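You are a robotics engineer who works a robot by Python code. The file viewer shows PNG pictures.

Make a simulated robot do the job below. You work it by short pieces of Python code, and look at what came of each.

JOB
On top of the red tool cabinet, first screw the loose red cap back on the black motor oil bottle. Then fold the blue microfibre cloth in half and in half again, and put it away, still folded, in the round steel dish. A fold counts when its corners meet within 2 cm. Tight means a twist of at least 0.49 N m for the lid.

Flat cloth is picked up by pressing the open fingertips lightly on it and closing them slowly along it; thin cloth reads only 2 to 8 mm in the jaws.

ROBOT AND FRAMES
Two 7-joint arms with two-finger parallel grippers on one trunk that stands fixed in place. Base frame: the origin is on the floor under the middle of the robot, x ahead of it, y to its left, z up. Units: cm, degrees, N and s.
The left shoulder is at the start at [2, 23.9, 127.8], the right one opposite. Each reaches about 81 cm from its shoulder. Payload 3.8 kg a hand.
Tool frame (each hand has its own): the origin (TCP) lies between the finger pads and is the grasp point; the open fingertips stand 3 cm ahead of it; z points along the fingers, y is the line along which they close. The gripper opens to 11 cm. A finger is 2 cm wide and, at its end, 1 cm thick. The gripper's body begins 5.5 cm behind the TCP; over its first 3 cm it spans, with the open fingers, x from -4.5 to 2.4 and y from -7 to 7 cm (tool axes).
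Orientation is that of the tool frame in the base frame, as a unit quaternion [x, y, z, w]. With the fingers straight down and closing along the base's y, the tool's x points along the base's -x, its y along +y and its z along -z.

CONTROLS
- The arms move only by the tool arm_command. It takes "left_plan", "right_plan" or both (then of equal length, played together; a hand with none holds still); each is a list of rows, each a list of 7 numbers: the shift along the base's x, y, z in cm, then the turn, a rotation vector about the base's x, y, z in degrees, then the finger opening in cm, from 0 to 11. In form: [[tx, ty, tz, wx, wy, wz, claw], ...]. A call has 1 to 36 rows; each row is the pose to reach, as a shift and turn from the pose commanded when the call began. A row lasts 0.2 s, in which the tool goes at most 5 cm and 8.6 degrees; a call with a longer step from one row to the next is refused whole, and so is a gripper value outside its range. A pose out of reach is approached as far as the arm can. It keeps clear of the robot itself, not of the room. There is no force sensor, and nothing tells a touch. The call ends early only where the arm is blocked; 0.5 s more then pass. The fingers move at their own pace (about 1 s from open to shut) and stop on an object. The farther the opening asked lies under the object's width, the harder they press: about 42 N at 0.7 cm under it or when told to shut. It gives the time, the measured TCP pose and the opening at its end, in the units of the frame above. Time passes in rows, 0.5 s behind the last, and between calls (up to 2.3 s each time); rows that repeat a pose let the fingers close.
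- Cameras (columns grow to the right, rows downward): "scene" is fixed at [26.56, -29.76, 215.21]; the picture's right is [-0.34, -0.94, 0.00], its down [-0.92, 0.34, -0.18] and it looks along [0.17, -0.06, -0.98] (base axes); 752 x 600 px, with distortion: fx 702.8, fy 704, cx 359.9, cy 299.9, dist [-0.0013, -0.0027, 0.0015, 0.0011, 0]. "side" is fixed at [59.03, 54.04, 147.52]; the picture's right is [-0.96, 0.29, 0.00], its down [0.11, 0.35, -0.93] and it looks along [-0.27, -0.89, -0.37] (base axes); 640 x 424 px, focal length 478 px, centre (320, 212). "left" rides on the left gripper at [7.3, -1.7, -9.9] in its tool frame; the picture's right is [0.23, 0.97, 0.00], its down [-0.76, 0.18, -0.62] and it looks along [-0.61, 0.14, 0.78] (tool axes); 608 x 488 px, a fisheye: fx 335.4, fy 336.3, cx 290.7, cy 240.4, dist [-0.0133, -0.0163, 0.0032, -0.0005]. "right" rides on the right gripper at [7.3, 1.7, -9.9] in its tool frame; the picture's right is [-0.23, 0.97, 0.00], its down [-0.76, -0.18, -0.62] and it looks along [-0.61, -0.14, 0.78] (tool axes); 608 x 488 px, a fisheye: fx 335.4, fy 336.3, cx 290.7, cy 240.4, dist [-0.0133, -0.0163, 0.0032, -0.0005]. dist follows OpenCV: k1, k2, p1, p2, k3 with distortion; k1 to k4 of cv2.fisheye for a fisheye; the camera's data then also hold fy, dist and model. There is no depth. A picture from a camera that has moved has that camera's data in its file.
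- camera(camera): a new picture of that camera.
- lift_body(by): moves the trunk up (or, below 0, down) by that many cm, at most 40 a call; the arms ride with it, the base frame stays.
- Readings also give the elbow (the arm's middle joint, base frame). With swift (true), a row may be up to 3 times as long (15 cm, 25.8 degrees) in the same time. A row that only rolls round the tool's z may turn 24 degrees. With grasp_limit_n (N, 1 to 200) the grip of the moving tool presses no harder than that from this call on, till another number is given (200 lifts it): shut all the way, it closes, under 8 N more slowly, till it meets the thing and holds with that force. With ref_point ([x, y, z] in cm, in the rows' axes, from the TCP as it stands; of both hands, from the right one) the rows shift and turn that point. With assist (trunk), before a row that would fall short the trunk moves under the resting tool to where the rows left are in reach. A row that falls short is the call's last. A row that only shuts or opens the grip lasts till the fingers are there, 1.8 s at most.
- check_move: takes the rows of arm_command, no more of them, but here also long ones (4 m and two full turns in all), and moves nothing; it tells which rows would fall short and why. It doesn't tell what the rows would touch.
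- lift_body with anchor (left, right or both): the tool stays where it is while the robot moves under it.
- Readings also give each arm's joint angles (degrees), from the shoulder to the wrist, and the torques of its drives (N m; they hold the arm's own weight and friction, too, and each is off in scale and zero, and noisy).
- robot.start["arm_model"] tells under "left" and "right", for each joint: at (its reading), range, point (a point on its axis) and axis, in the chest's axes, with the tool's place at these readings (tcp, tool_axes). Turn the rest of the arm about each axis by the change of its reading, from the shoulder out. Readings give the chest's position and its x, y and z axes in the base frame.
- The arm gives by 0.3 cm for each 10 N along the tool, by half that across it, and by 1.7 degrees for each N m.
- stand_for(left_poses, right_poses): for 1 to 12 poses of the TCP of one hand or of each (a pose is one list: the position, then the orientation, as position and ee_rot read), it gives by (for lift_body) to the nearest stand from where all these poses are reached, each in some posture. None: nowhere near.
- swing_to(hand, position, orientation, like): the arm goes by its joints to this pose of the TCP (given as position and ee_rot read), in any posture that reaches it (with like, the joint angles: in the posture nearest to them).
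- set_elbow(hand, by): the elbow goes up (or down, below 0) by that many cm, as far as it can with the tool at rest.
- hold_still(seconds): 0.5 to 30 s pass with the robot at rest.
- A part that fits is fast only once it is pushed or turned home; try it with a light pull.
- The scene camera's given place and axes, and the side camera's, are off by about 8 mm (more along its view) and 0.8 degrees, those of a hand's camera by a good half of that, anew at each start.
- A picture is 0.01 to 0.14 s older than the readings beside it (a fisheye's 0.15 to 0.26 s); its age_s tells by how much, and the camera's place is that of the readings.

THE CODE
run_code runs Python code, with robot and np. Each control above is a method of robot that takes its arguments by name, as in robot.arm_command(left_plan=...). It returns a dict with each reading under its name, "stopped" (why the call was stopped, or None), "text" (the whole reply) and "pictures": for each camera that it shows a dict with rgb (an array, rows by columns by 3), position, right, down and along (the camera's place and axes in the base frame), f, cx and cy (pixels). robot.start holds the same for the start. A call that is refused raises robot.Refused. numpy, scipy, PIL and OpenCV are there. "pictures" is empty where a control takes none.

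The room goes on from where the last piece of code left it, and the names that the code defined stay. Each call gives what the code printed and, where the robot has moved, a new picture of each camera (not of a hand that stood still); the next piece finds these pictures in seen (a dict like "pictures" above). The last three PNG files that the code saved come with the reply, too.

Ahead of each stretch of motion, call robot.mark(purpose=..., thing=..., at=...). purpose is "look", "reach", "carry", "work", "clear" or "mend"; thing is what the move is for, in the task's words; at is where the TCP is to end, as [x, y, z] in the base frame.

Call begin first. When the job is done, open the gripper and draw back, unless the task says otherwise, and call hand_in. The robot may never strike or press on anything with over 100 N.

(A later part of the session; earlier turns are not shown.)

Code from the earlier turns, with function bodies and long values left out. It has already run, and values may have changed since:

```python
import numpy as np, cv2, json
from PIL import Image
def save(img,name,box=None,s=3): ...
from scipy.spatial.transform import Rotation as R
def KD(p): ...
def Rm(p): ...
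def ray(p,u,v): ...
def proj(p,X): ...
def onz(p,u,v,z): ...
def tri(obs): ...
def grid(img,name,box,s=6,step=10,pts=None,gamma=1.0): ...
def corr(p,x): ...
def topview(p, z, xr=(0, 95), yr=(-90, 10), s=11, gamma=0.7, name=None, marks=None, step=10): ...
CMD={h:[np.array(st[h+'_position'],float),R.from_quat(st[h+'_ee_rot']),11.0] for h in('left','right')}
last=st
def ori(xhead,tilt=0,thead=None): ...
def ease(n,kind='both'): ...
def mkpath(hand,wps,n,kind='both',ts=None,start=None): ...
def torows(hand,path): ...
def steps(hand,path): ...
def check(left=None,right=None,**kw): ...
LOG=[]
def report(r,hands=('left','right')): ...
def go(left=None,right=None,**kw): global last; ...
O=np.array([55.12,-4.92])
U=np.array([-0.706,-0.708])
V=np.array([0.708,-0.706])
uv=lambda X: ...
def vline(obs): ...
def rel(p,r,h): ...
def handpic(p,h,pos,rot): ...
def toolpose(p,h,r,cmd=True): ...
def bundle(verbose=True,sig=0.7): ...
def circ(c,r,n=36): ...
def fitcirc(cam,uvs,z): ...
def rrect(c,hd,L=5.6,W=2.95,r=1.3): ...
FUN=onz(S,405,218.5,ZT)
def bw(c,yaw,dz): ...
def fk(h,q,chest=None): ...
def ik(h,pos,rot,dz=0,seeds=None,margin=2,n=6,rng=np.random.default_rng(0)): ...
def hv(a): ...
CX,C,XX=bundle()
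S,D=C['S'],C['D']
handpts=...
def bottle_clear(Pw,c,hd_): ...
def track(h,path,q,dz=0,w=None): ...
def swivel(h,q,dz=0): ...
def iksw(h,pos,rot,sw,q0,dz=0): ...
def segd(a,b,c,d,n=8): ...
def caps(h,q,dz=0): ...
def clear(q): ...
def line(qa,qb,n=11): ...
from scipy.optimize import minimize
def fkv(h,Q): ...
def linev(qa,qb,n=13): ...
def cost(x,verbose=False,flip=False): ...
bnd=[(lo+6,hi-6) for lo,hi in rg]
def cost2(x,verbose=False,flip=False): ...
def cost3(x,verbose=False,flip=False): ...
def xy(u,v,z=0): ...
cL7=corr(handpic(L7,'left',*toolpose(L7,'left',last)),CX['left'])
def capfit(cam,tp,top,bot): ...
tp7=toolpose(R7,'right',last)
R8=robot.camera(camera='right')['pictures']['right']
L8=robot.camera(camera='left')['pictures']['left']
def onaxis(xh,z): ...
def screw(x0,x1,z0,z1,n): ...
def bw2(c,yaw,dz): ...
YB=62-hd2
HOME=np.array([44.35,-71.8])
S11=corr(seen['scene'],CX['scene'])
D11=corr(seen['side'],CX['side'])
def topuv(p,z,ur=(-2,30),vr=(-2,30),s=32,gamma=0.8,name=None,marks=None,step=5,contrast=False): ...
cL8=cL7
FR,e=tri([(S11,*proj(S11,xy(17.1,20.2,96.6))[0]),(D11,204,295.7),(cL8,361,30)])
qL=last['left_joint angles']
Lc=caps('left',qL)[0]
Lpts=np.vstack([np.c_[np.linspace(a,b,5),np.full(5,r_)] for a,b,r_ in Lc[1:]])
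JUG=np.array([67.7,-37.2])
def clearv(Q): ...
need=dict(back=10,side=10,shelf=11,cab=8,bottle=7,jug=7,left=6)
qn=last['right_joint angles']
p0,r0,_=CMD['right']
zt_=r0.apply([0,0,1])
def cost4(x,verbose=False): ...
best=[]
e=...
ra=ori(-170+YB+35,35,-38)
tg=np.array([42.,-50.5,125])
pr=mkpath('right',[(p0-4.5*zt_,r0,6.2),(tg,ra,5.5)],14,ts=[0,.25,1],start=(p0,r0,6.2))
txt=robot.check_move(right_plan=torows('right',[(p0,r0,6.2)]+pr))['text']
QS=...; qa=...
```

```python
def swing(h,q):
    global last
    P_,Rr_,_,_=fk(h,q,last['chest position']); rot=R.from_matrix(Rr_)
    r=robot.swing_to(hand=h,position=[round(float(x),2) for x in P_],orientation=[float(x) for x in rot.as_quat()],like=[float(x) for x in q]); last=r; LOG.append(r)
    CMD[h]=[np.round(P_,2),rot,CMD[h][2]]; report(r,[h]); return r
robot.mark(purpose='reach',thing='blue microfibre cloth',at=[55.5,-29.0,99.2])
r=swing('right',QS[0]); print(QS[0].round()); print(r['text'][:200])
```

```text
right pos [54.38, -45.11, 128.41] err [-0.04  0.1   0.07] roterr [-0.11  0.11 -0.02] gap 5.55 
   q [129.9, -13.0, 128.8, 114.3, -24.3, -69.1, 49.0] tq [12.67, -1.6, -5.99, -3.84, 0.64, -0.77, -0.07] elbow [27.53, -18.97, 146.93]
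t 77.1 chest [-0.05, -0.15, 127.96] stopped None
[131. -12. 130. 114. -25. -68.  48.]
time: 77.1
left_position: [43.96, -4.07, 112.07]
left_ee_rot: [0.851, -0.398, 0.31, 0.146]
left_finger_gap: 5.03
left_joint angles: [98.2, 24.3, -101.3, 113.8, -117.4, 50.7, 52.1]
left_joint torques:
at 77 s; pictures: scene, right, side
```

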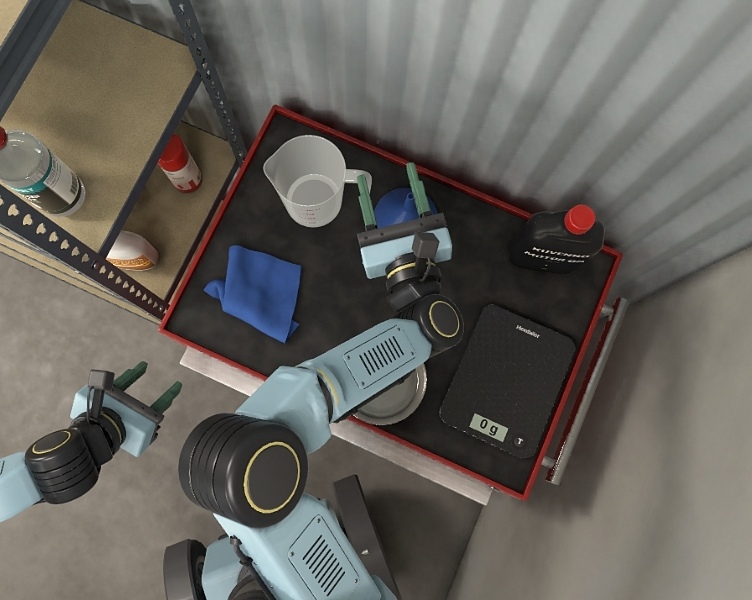

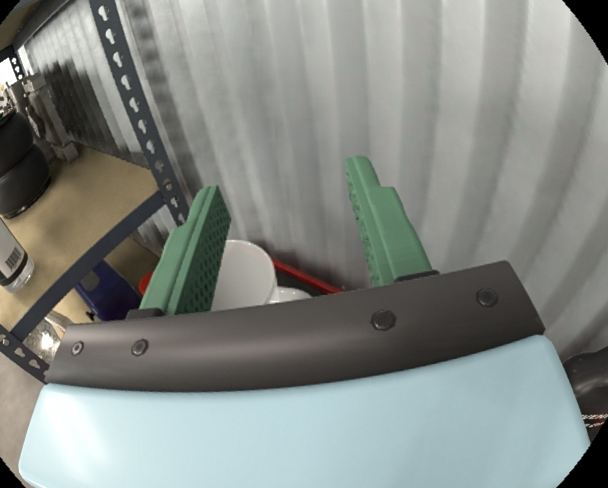

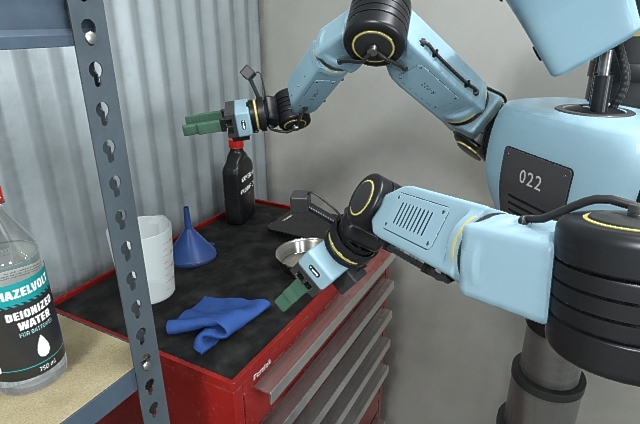

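```python
r=swing('right',QS[1])
if np.abs(np.array(r['right_joint angles'])-QS[1]).max()<12:
    o=linev(np.array(r['right_joint angles']),QS[2]); print(o[:3])
    r=swing('right',QS[2])
```

```text
right pos [55.21, -44.69, 128.99] err [0.07 0.09 0.04] roterr [-0.12  0.16 -0.15] gap 5.55 
   q [88.0, -6.2, 41.3, 41.3, -101.0, -105.1, 7.4] tq [18.83, -0.72, -4.87, 3.65, -0.82, 0.06, -0.11] elbow [34.27, -22.28, 129.23]
t 80.1 chest [0.07, 0.15, 127.96] stopped None
({'back': 10.996880819982309, 'side': 23.649356083921404, 'shelf': 18.054987892883045, 'cab': 17.052958056014504, 'bottle': 22.358174595732706, 'jug': 6.629656119325023, 'left': 12.429619072543172}, np.float64(12.459140264779144), np.float64(0.0))
right pos [59.87, -34.61, 123.37] err [-0.02 -0.04  0.08] roterr [-0.27  0.04 -0.11] gap 5.55 
   q [100.1, 30.0, -78.7, 41.8, 83.3, -105.7, -44.9] tq [17.19, -1.3, 4.14, 0.59, -0.16, -0.22, -0.14] elbow [30.98, -37.67, 133.8]
t 84.7 chest [0.09, -0.07, 127.85] stopped None
at 85 s; pictures: scene, right, side
```

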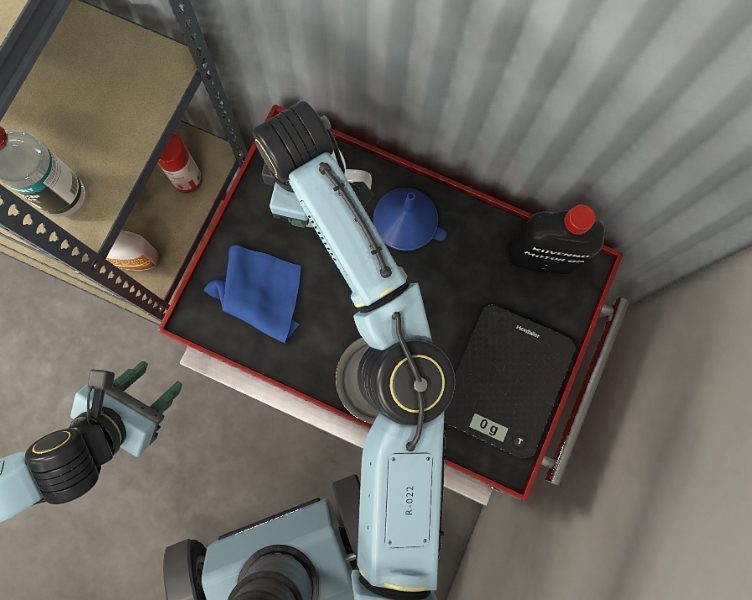

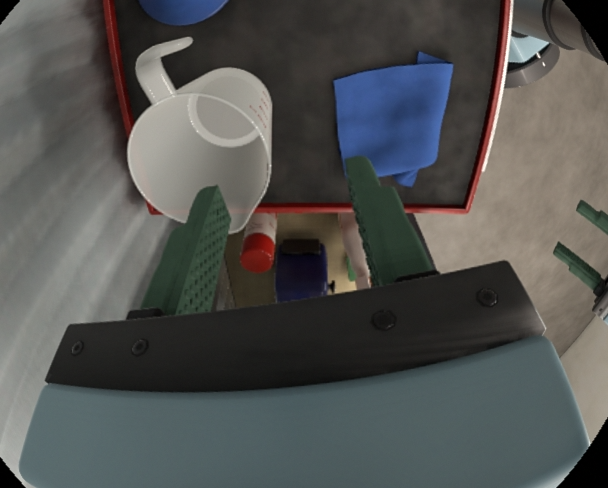

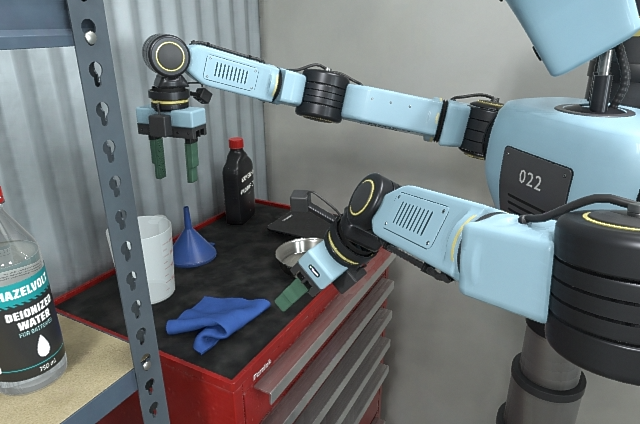

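```python
R12=seen['right']; c12=corr(handpic(R12,'right',*toolpose(R12,'right',last)),CX['right'])
grid(R12['rgb'],'a.png',(320,40,470,200),7,10,gamma=0.8)
print(tri([(S11,*proj(S11,xy(17.1,20.2,96.6))[0]),(D11,204,295.7),(cL8,361,30),(c12,333.7,79)]))
topuv(c12,96.45,(0,26),(2,26),40,name='b.png',contrast=True,step=1)
```

```text
(array([ 57.35, -31.2 ,  96.64]), [0.09, 0.08, 0.2, 0.21])
at 85 s; pictures: a.png, b.png
```

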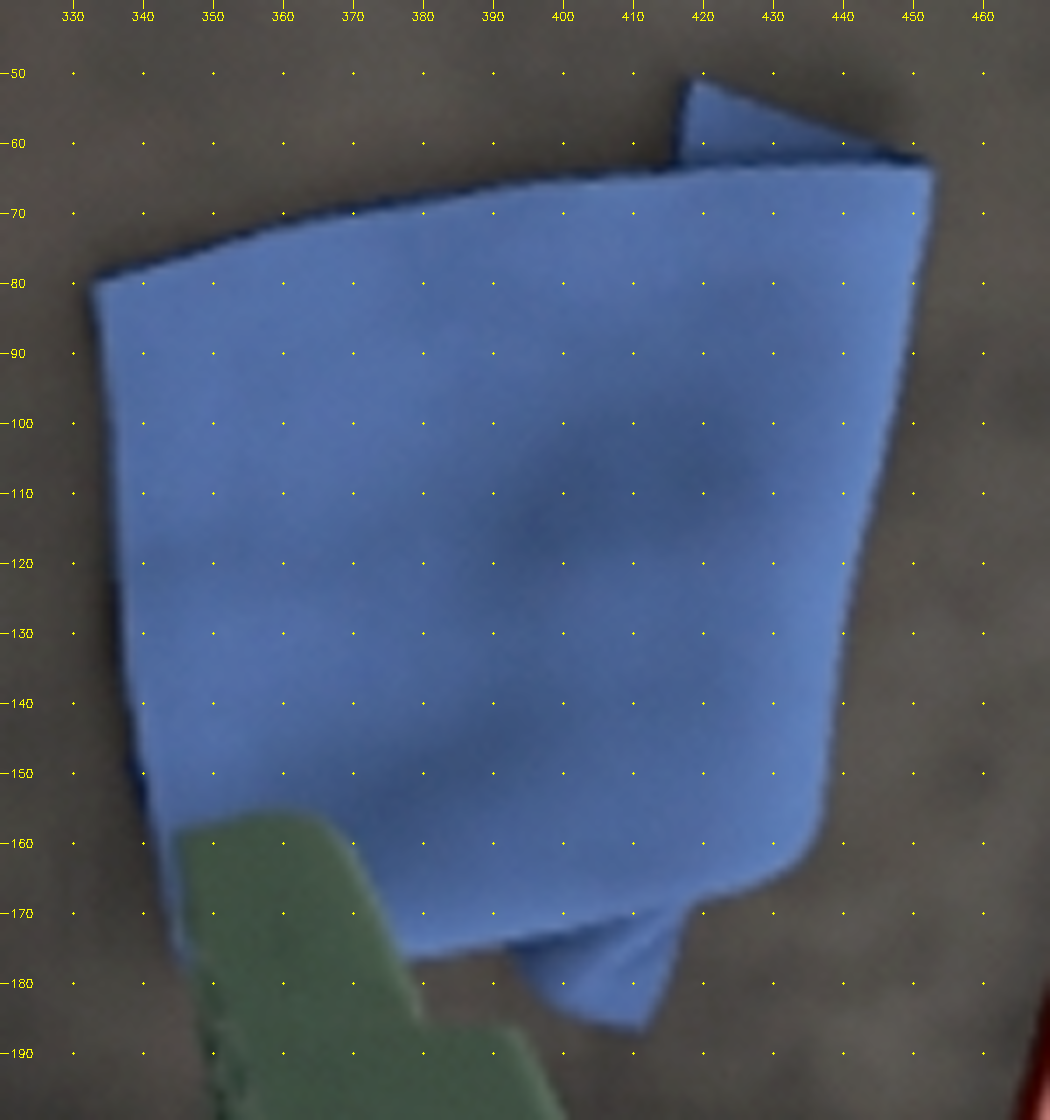

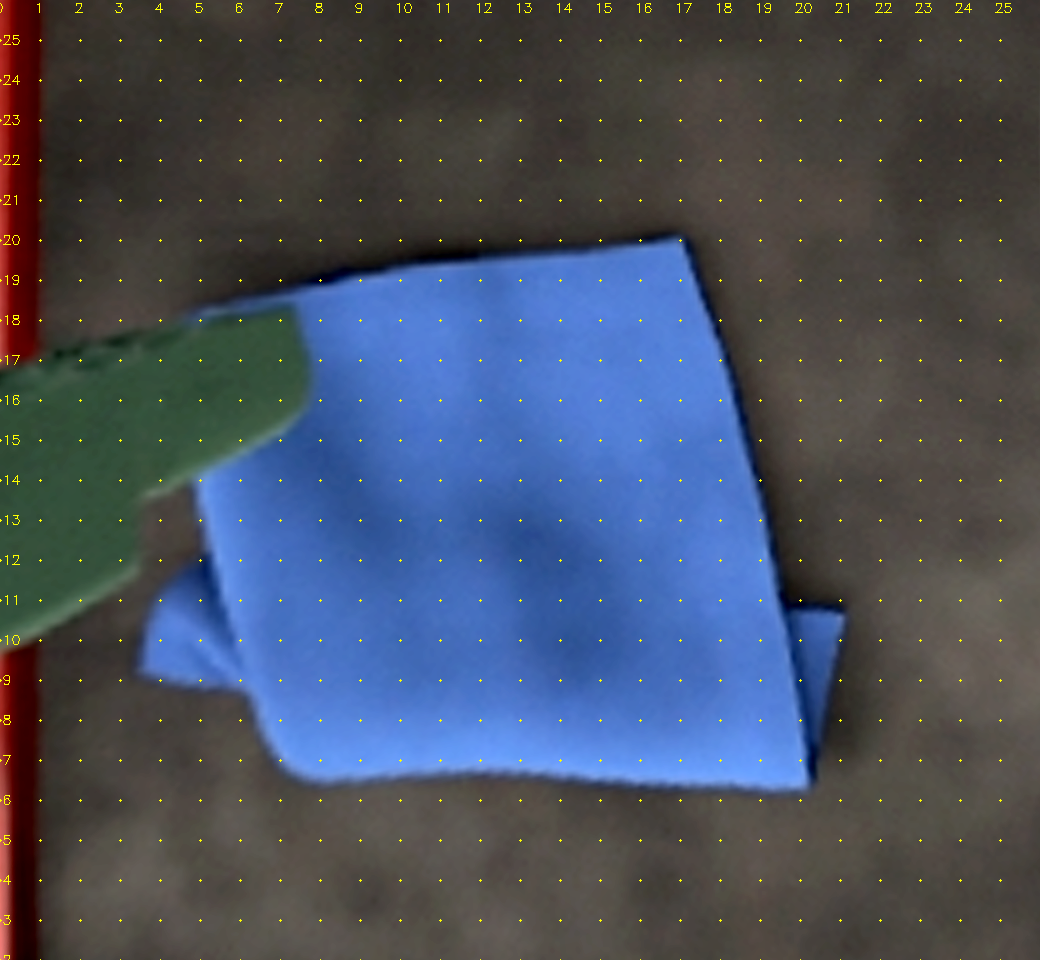

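```python
def headof(du,dv): d=du*U+dv*V; return np.degrees(np.arctan2(d[1],d[0]))
XP=headof(0.15,-0.99)+90-360; print(XP)
RP=ori(XP); PP=xy(16.3,17.55,99.2)
pr=mkpath('right',[(PP+[0.3,-0.6,9],RP,3.6),(PP+[0,0,1.3],RP,3.6)],14,ts=[0,.6,1])
def jugclear(p,r_):
    X=p+r_.apply(handpts); return float(np.hypot(np.maximum(np.hypot(X[:,0]-JUG[0],X[:,1]-JUG[1])-5.8,0),np.maximum(X[:,2]-110.5,0)).min())
print([round(jugclear(p,r_),1) for p,r_,g in pr],tri([(S,309.5,170),(c12,199,157)]))
txt=robot.check_move(right_plan=torows('right',pr+[(PP,RP,3.6)]))['text']; print(txt,steps('right',pr))
if txt.startswith('every'):
    robot.mark(purpose='reach',thing='blue microfibre cloth',at=[round(float(x),1) for x in PP])
    r=go(right=pr)
    r=go(right=mkpath('right',[(PP,RP,3.6)],4))
```

```text
-126.30331116335441
[9.3, 8.4, 7.1, 5.2, 3.2, 2.9, 3.3, 3.7, 2.9, 3.1, 3.2, 3.2, 3.2, 3.2] (array([ 68.4 , -37.49, 108.45]), [0.34, 0.34])
every row is in reach (np.float64(3.05467577670271), np.float64(0.689949452699456))
right pos [56.07, -28.86, 100.39] err [ 0.03 -0.01 -0.11] roterr [ 0.1 -0.2  0.3] gap 3.64 
   q [76.4, 37.2, -81.0, 67.4, 79.8, -86.3, -24.2] tq [16.09, 0.77, 5.8, 0.58, -0.14, -0.08, -0.14] elbow [28.74, -41.13, 121.91]
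t 87.9 chest [-0.02, -0.07, 127.75] stopped None
right pos [56.04, -28.88, 99.35] err [ 0.   -0.03  0.15] roterr [ 0.1 -0.2  0.3] gap 3.63 
   q [76.0, 36.8, -82.7, 66.5, 80.2, -84.2, -24.5] tq [14.39, 0.51, 5.11, 0.44, -0.03, -0.04, -0.14] elbow [29.07, -41.01, 121.85]
t 89.0 chest [-0.04, 0.0, 127.95] stopped None
at 89 s; pictures: scene, right, side
```

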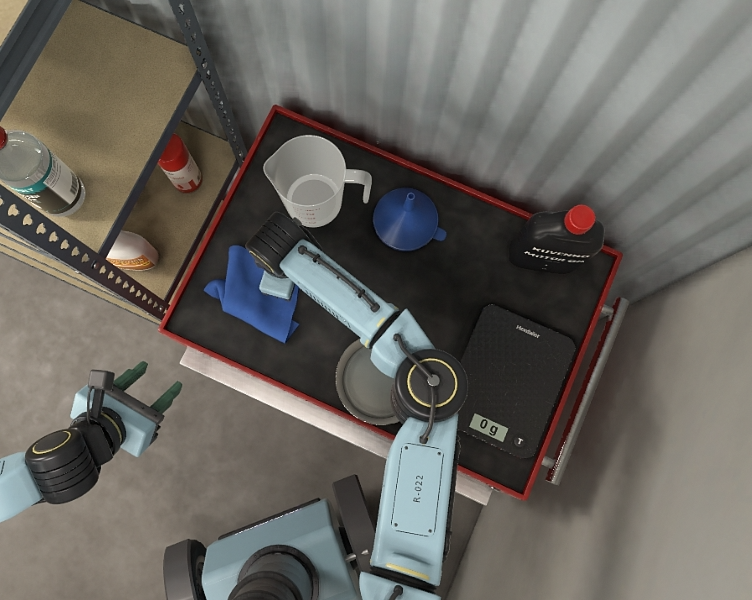

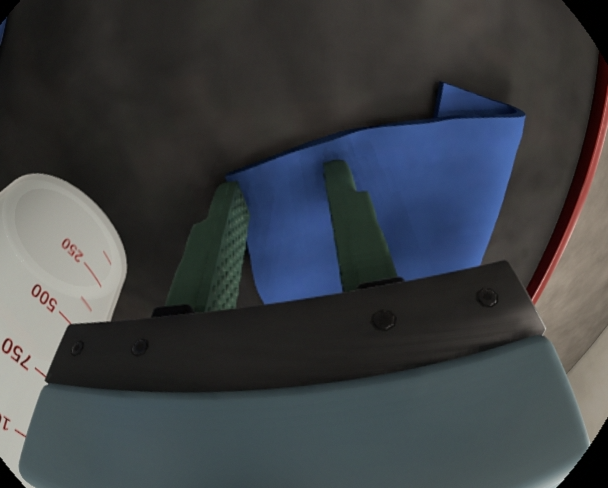

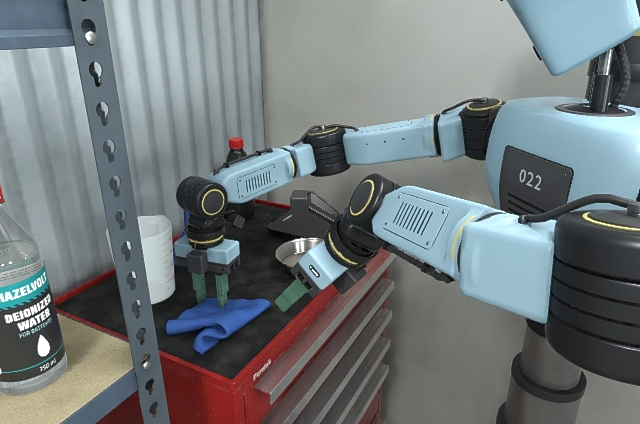

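```python
grid(seen['right']['rgb'],'a.png',(190,110,400,270),5,10,gamma=0.7)
robot.mark(purpose='mend',thing='blue microfibre cloth',at=[round(float(x),1) for x in PP])
PPz=PP-[0,0,0.05]
pr=[(PPz,RP,g) for g in (3.15,2.7,2.25,1.8,1.35,0.9,0.45,0.0)]
r=go(right=pr,grasp_limit_n=25)
Rr_=robot.camera(camera='right')['pictures']['right']
grid(Rr_['rgb'],'b.png',(190,110,400,270),5,10,gamma=0.7)
```

```text
right pos [56.04, -28.84, 99.35] err [0.   0.01 0.2 ] roterr [0.26 0.   0.05] gap 0.59 
   q [75.9, 36.7, -82.5, 66.2, 80.4, -84.4, -24.4] tq [14.4, 0.74, 5.08, 0.97, -0.08, -0.05, -0.07] elbow [28.64, -40.96, 121.56]
t 91.4 chest [-0.03, 0.0, 127.95] stopped None
at 91 s; pictures: scene, right, side, a.png, b.png
```

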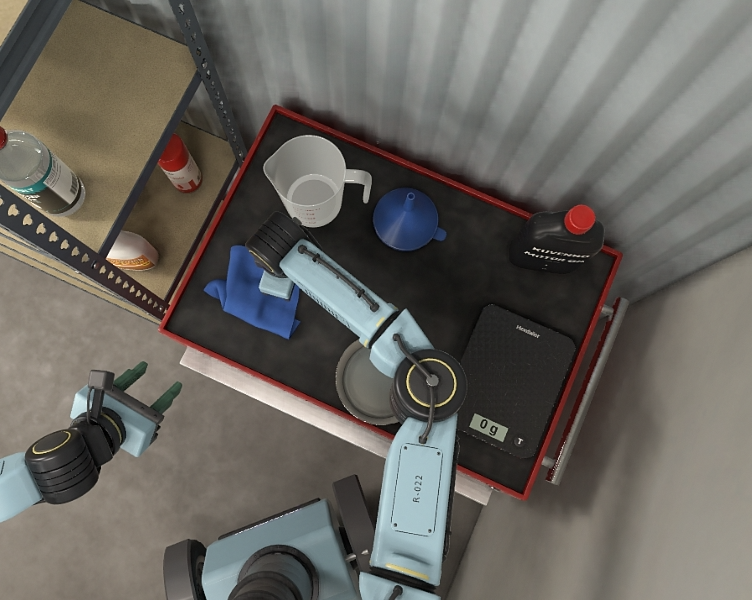

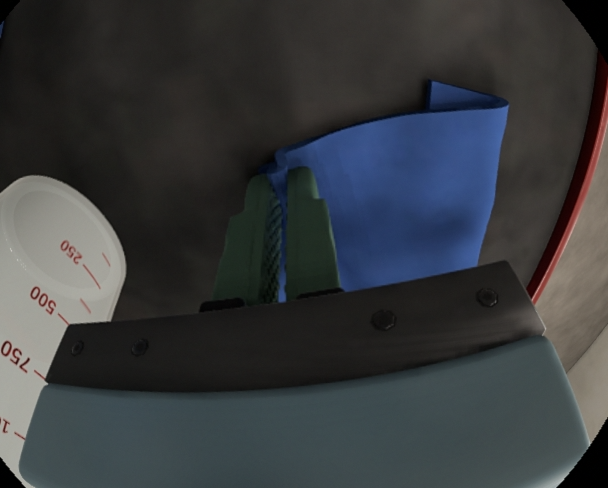

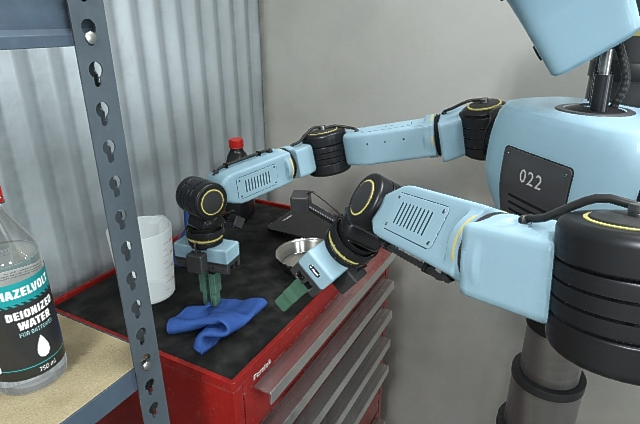

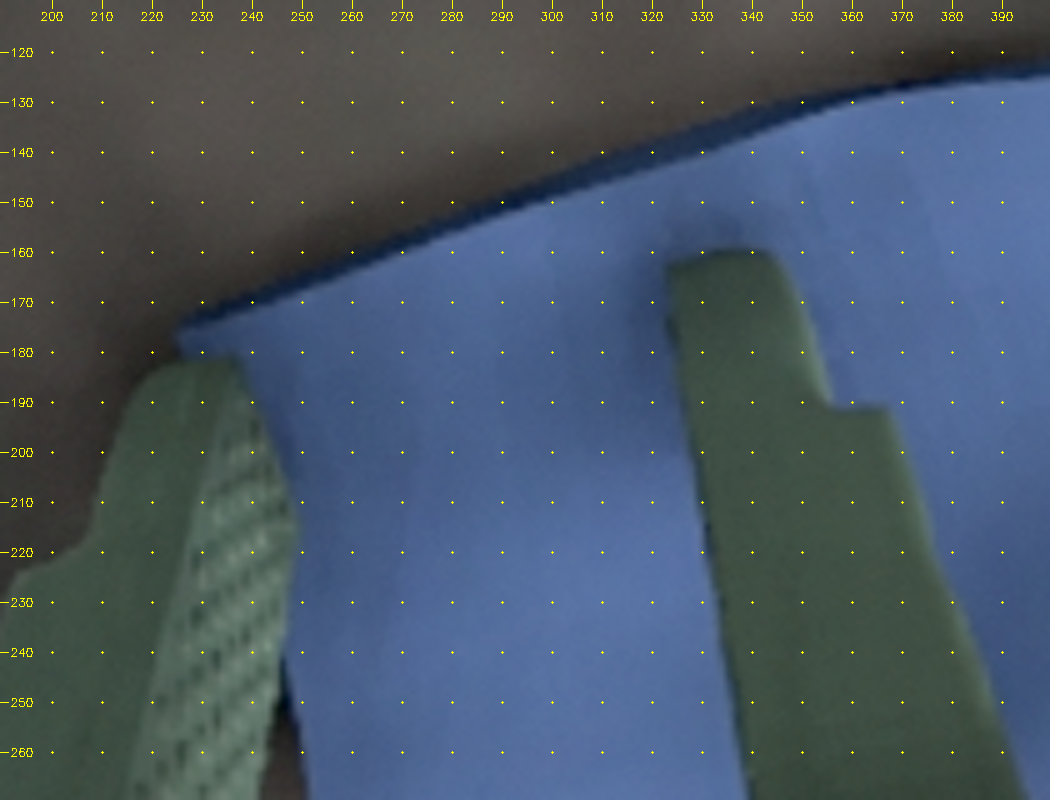

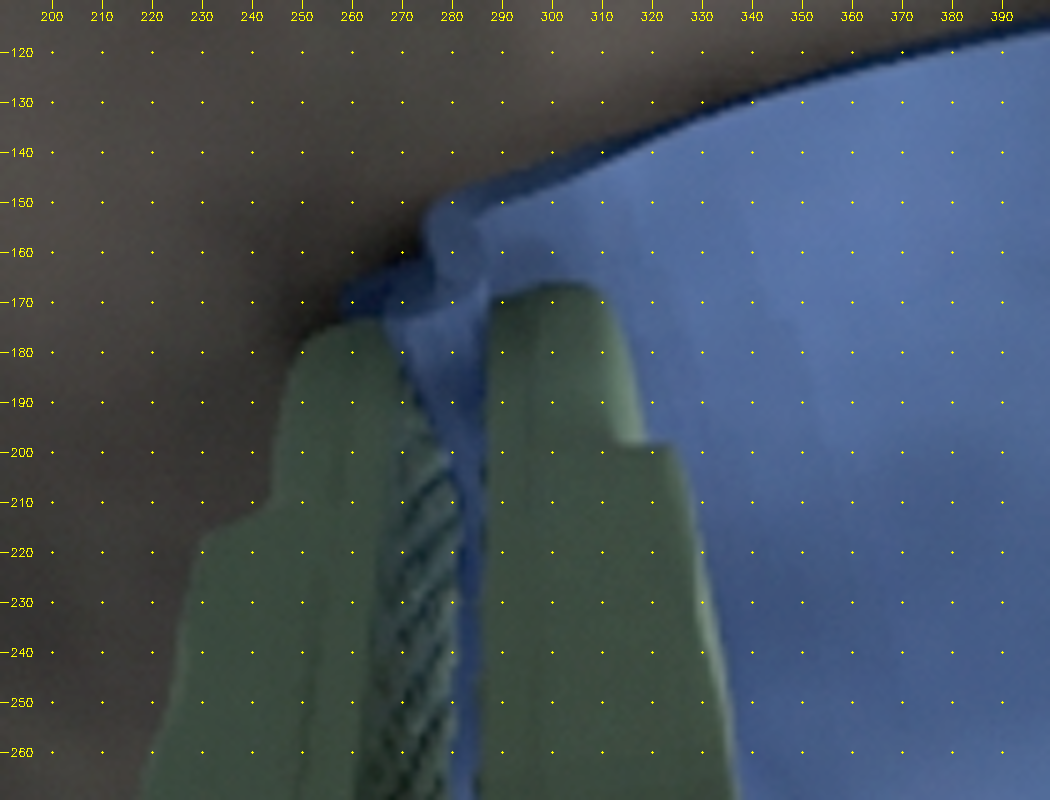

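```python
HANG=np.array([52.5,-25,124.])
pr=mkpath('right',[(PP+[0,1.0,5],ori(XP+3),0),([55.3,-23.5,114],ori(-108),0),(HANG,ori(-90),0)],20,ts=[0,.22,.58,1])
txt=robot.check_move(right_plan=torows('right',pr))['text']; print(txt,steps('right',pr))
if txt.startswith('every'):
    robot.mark(purpose='mend',thing='blue microfibre cloth',at=HANG.tolist())
    r=go(right=pr)
    L13=robot.camera(camera='left')['pictures']['left']; Image.fromarray(L13['rgb']).save('a.png')
```

```text
every row is in reach (np.float64(2.7299933529932687), np.float64(3.6958580976057624))
right pos [52.49, -25.07, 124.05] err [-0.01 -0.07  0.05] roterr [ 0.    0.   -0.16] gap 0.46 
   q [103.3, 37.1, -84.0, 75.2, 96.9, -106.1, -50.2] tq [15.73, -1.06, 6.28, -0.43, -0.03, -0.19, -0.09] elbow [28.82, -40.87, 134.41]
t 95.8 chest [0.0, 0.0, 127.86] stopped None
at 96 s; pictures: scene, right, side, a.png
```

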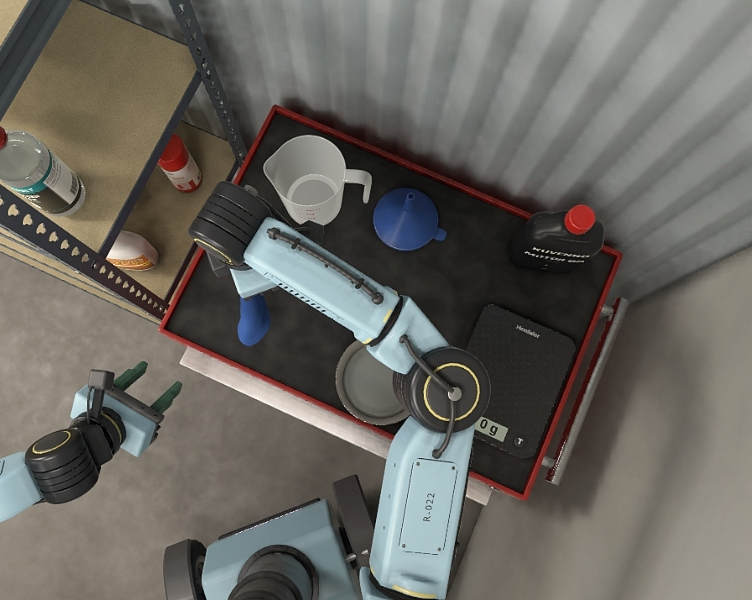

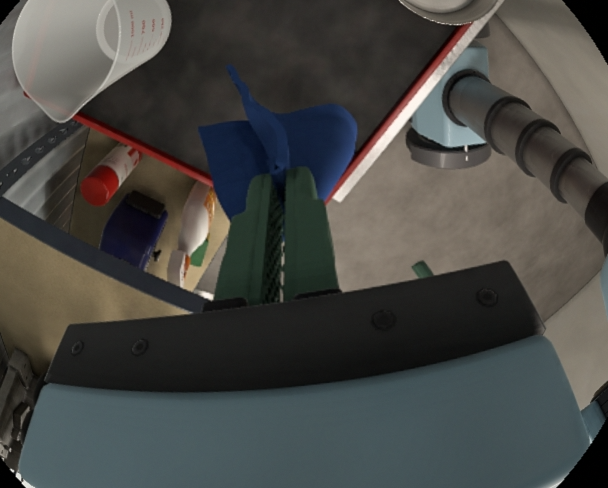

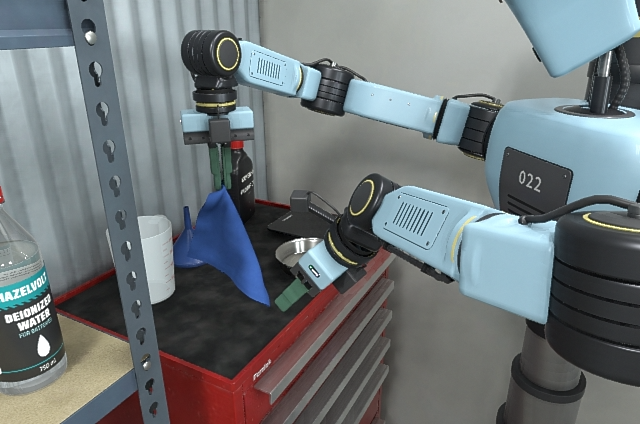

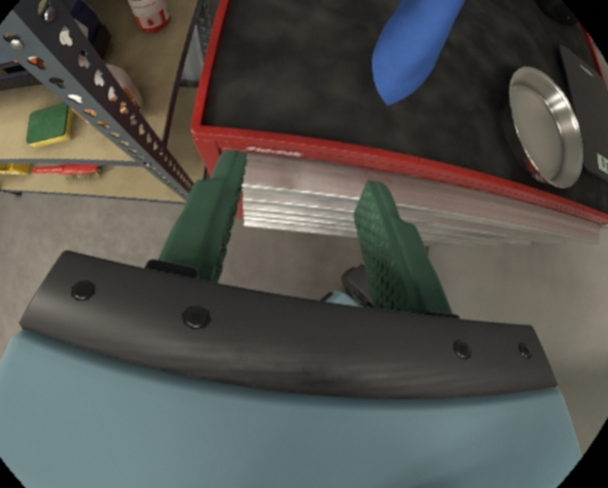

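```python
def snap(*cams):
    out=[]
    for c in cams:
        p=robot.camera(camera=c)['pictures'][c]
        out.append(corr(p,CX[c]) if c in('scene','side') else corr(handpic(p,c,*toolpose(p,c,last,False)),CX[c]))
    return out
Ra,Da,Sa,La=snap('right','side','scene','left')
grid(Ra['rgb'],'a.png',(180,50,380,230),6,10,gamma=0.55)
grid(Da['rgb'],'b.png',(165,170,285,320),7,10,gamma=0.7)
Image.fromarray(np.hstack([La['rgb'][:300],Sa['rgb'][150:450,100:450]])).save('c.png')
```

```text
at 100 s; pictures: a.png, b.png, c.png
```

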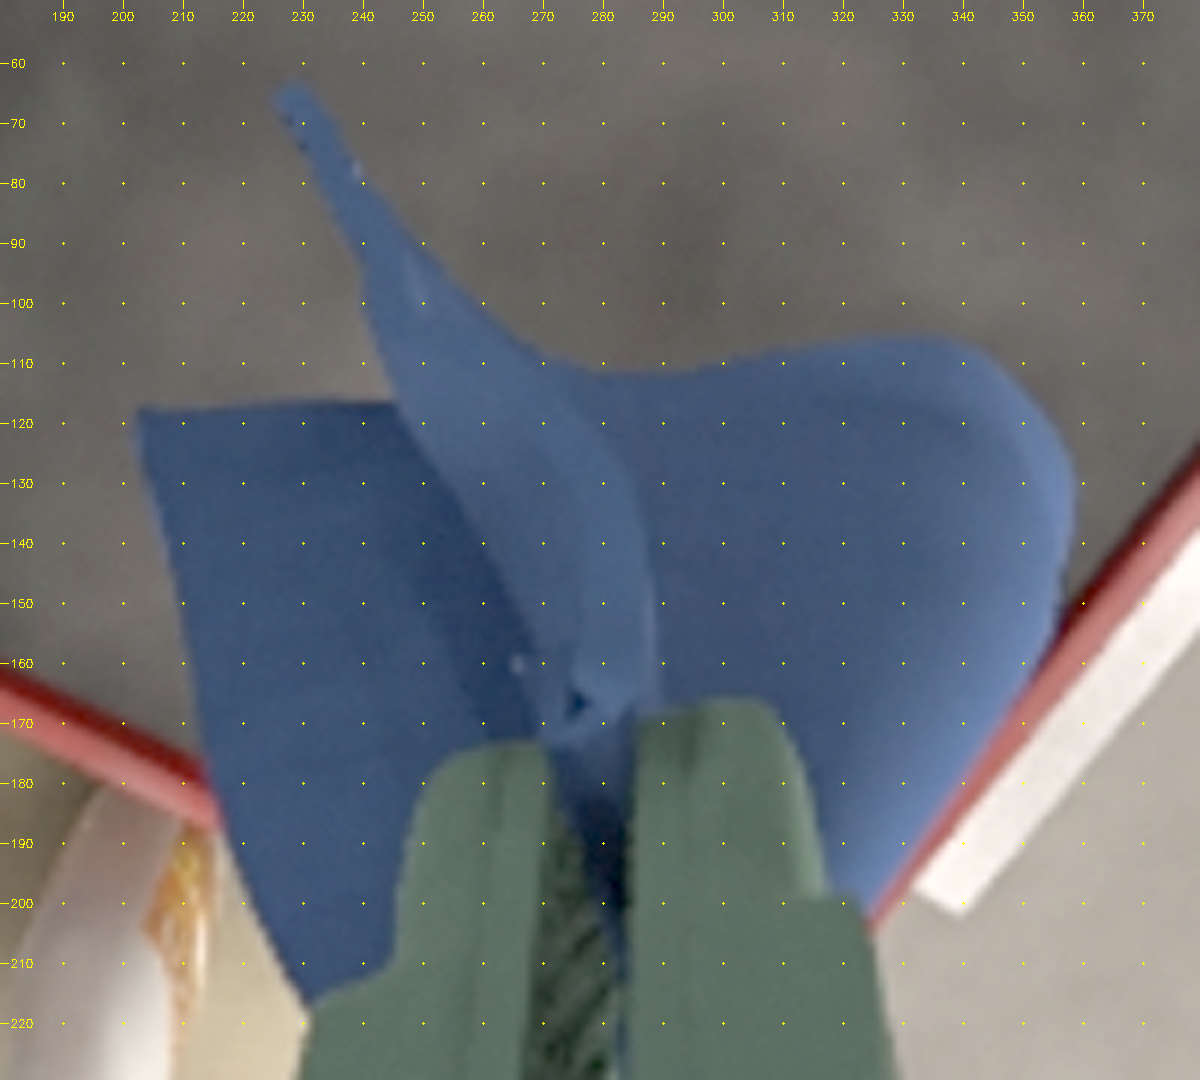

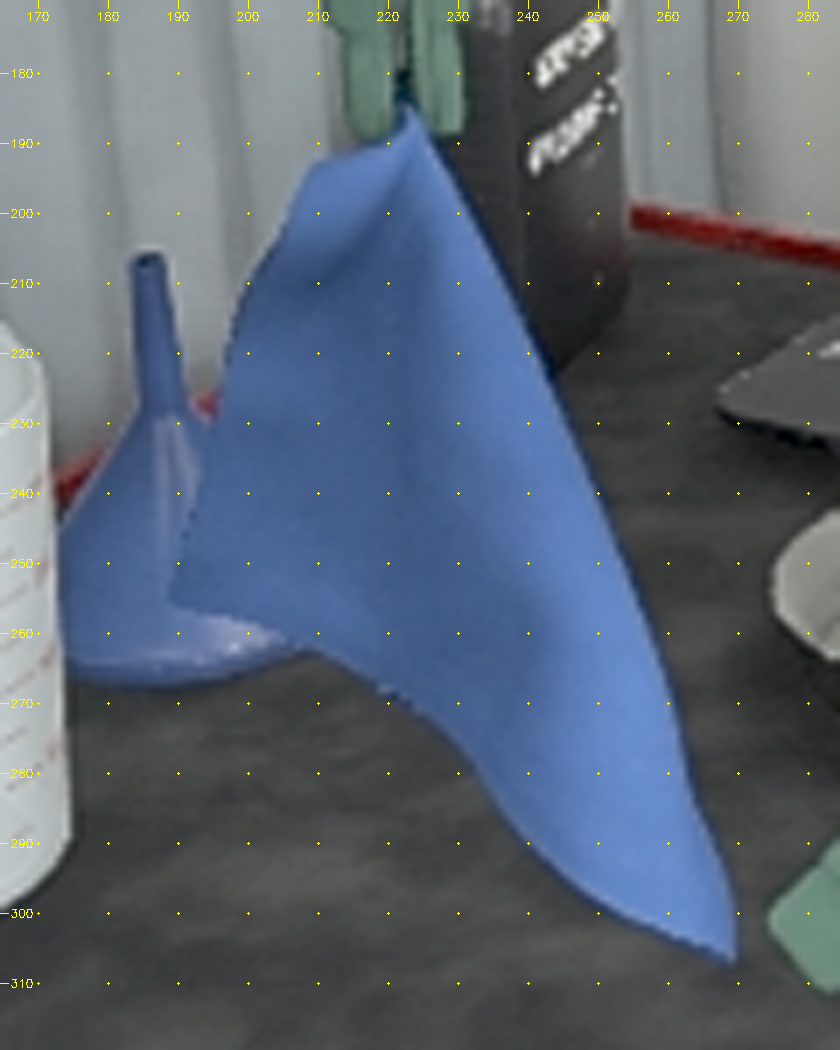

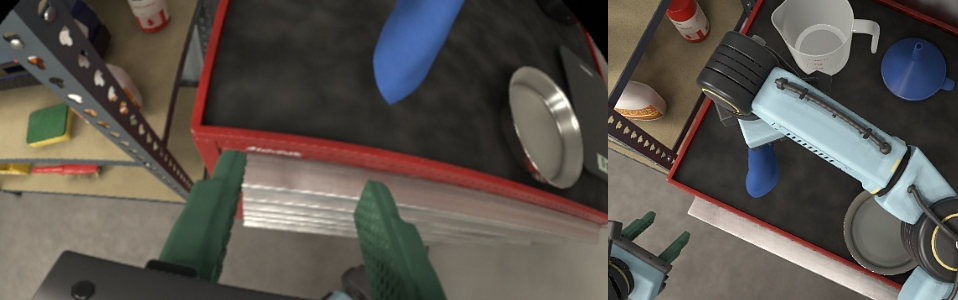

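```python
FL,e=tri([(Da,188.7,255.3),(Ra,202.3,117.7)]); print('fl',FL,e)
print('nl',tri([(Da,269.3,307),(La,390,103.5)]))
def match_edge(camA,ptsA,camB,ptsB):
    B=np.array(ptsB,float); t=np.r_[0,np.cumsum(np.linalg.norm(np.diff(B,axis=0),axis=1))]; tt=np.linspace(0,t[-1],120); Bi=np.c_[np.interp(tt,t,B[:,0]),np.interp(tt,t,B[:,1])]
    for a in ptsA:
        c=[tri([(camA,*a),(camB,*b)]) for b in Bi]; k=int(np.argmin([x[1][0] for x in c])); print('  ',a,c[k][0],c[k][1],Bi[k].round())
print('upper edge'); match_edge(Ra,[(206,135),(210,155),(214,180),(223,202)],Da,[(188.7,255),(193,238),(197,220),(200,210),(205,201),(209,193)])
print('lower edge'); match_edge(Ra,[(215,117.3),(230,116.3),(244,116.3)],Da,[(188.7,255.3),(200,259),(210,263),(220,268),(230,275)])
print(last['right_position'])
```

```text
fl [ 59.29 -26.06 108.5 ] [0.09, 0.09]
nl (array([ 46.52, -18.61,  99.83]), [0.05, 0.05])
upper edge
   (206, 135) [ 56.65 -26.94 116.41] [0.0, 0.0] [200. 211.]
   (210, 155) [ 56.75 -25.79 116.66] [0.0, 0.0] [199. 212.]
   (214, 180) [ 58.57 -22.35 112.72] [0.0, 0.0] [192. 242.]
   (223, 202) [ 56.46 -23.49 118.25] [0.01, 0.01] [201. 208.]
lower edge
   (215, 117.3) [ 58.29 -25.68 108.12] [0.01, 0.01] [195. 257.]
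   (230, 116.3) [ 57.21 -25.31 107.68] [0.01, 0.01] [202. 260.]
   (244, 116.3) [ 56.2  -24.88 107.24] [0.0, 0.0] [208. 262.]
[52.49, -25.07, 124.05]
at 100 s; pictures: none, as the robot has not moved
```

```python
H2=np.array([50.0,-28.5,124.]); ROT=106
Z=R.from_euler('z',ROT,degrees=True); FL2=H2+Z.apply(FL-HANG); print(FL2,'flap heading',-21+ROT)
pr=mkpath('right',[(H2,ori(-90+ROT),0)],24)
for head,tilt in((-90,75),(-90,68),(-85,68)):
    RG=ori(head,tilt); zg_=RG.apply([0,0,1]); tG=FL2-1.0*zg_+[0,0,0.6]
    pl=mkpath('left',[(tG-7*zg_,RG,5)],24)
    ex_l=[(tG,RG,5),(np.array([50,-16.5,121.]),ori(-75,35),0),(np.array([42,-19,110.]),ori(-75,35),0),(np.array([50.5,-18,99.5]),ori(-75,38),0)]
    ex_r=[pr[-1],(np.array([54.5,-34,119.]),ori(-75),0),(np.array([46.5,-36.5,107.]),ori(-75),0),(np.array([54.5,-35.5,99.6]),ori(-75),0)]
    print(head,tilt,robot.check_move(right_plan=torows('right',pr+ex_r),left_plan=torows('left',pl+ex_l))['text'],track('left',pl,last['left_joint angles'])[-1][:2])
```

```text
[ 49.14 -21.68 108.5 ] flap heading 85
-90 75 every row is in reach (array([ 65.66,  13.27, -73.49,  76.47, -57.77,  36.25, -60.83]), array([ 31.45,  28.5 , 115.28]))
-90 68 every row is in reach (array([ 72.41,  13.03, -78.65,  77.15, -62.02,  37.12, -51.14]), array([ 32.66,  28.3 , 118.58]))
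-85 68 every row is in reach (array([ 75.18,  15.42, -84.1 ,  83.39, -67.51,  28.15, -40.34]), array([ 32.8 ,  29.59, 119.86]))
at 100 s; pictures: scene, side
```

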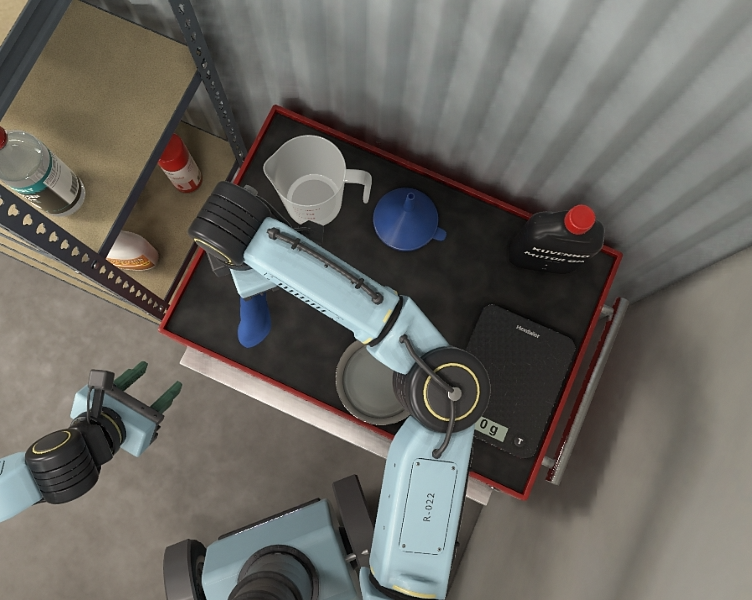

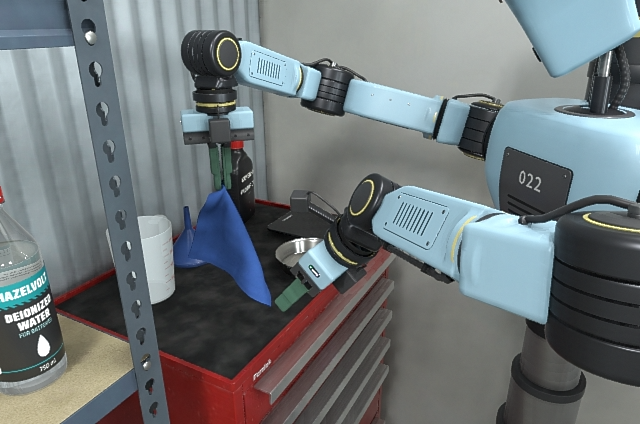

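```python
RG=ori(-90,75); zg_=RG.apply([0,0,1]); tG=FL2-1.0*zg_+[0,0,0.6]
pr=mkpath('right',[(H2,ori(-90+ROT),0)],23)
pl=mkpath('left',[(tG-6.5*zg_,RG,4)],23)
print(steps('right',pr),steps('left',pl))
robot.mark(purpose='reach',thing='blue microfibre cloth',at=[round(float(x),1) for x in tG])
r=go(right=pr,left=pl)
```

```text
(np.float64(0.326826654814507), np.float64(8.05447930295434)) (np.float64(0.8869624151679991), np.float64(4.002455367916051))
left pos [49.05, -14.6, 111.11] err [-0.09 -0.17  0.06] roterr [0.11 0.02 0.29] gap 4.08 
   q [65.8, 12.5, -74.1, 76.1, -58.1, 35.5, -60.3] tq [16.43, -1.92, 6.99, 3.27, 0.35, -0.54, 0.0] elbow [31.65, 28.11, 115.45]
right pos [49.85, -28.52, 123.94] err [-0.15 -0.02 -0.06] roterr [ 0.15 -0.21  0.1 ] gap 0.42 
   q [102.7, 44.7, -82.5, 82.9, 97.2, -107.1, -156.0] tq [14.29, -1.92, 6.54, -0.68, -0.05, -0.19, -0.2] elbow [26.34, -44.52, 133.8]
t 104.8 chest [-0.02, -0.01, 127.84] stopped None
at 105 s; pictures: scene, right, left, side
```

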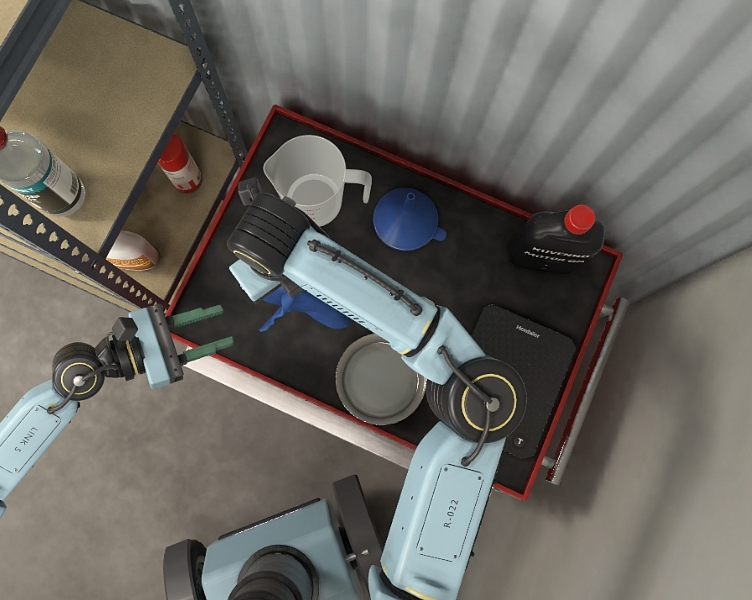

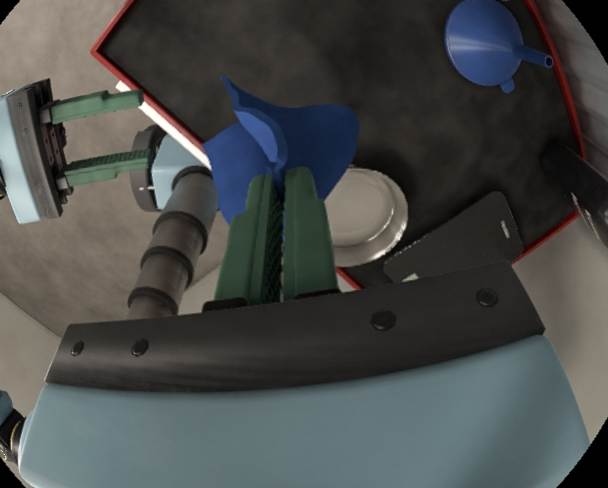

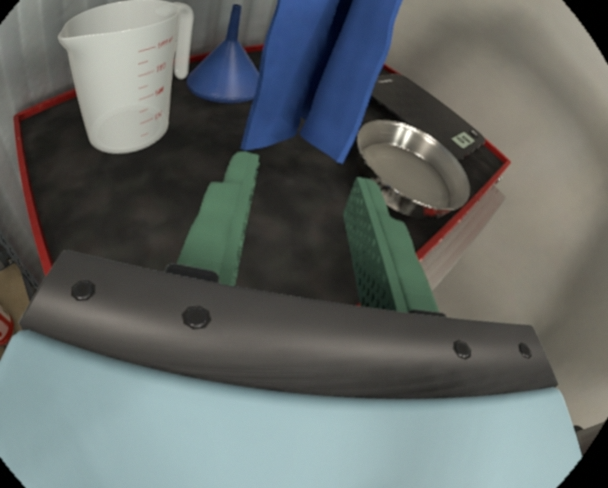

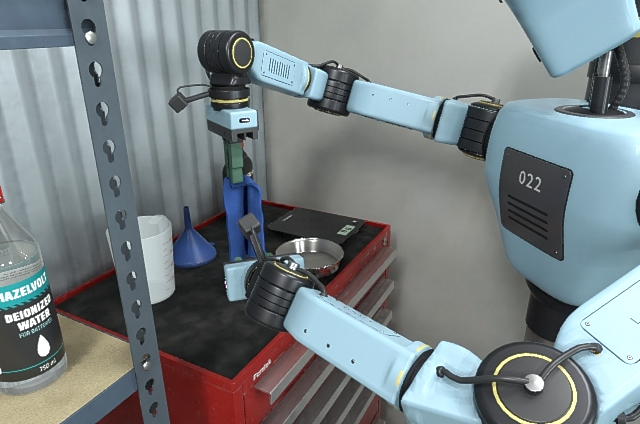

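```python
Ra,Da,La=snap('right','side','left')
grid(Ra['rgb'],'a.png',(180,50,380,230),6,10,gamma=0.55,pts=proj(Ra,[FL2]))
grid(Da['rgb'],'b.png',(185,170,305,320),7,10,gamma=0.7,pts=proj(Da,[FL2]))
grid(La['rgb'],'c.png',(180,0,440,240),5,10,gamma=0.7,pts=proj(La,[FL2]))
```

```text
at 106 s; pictures: a.png, b.png, c.png
```

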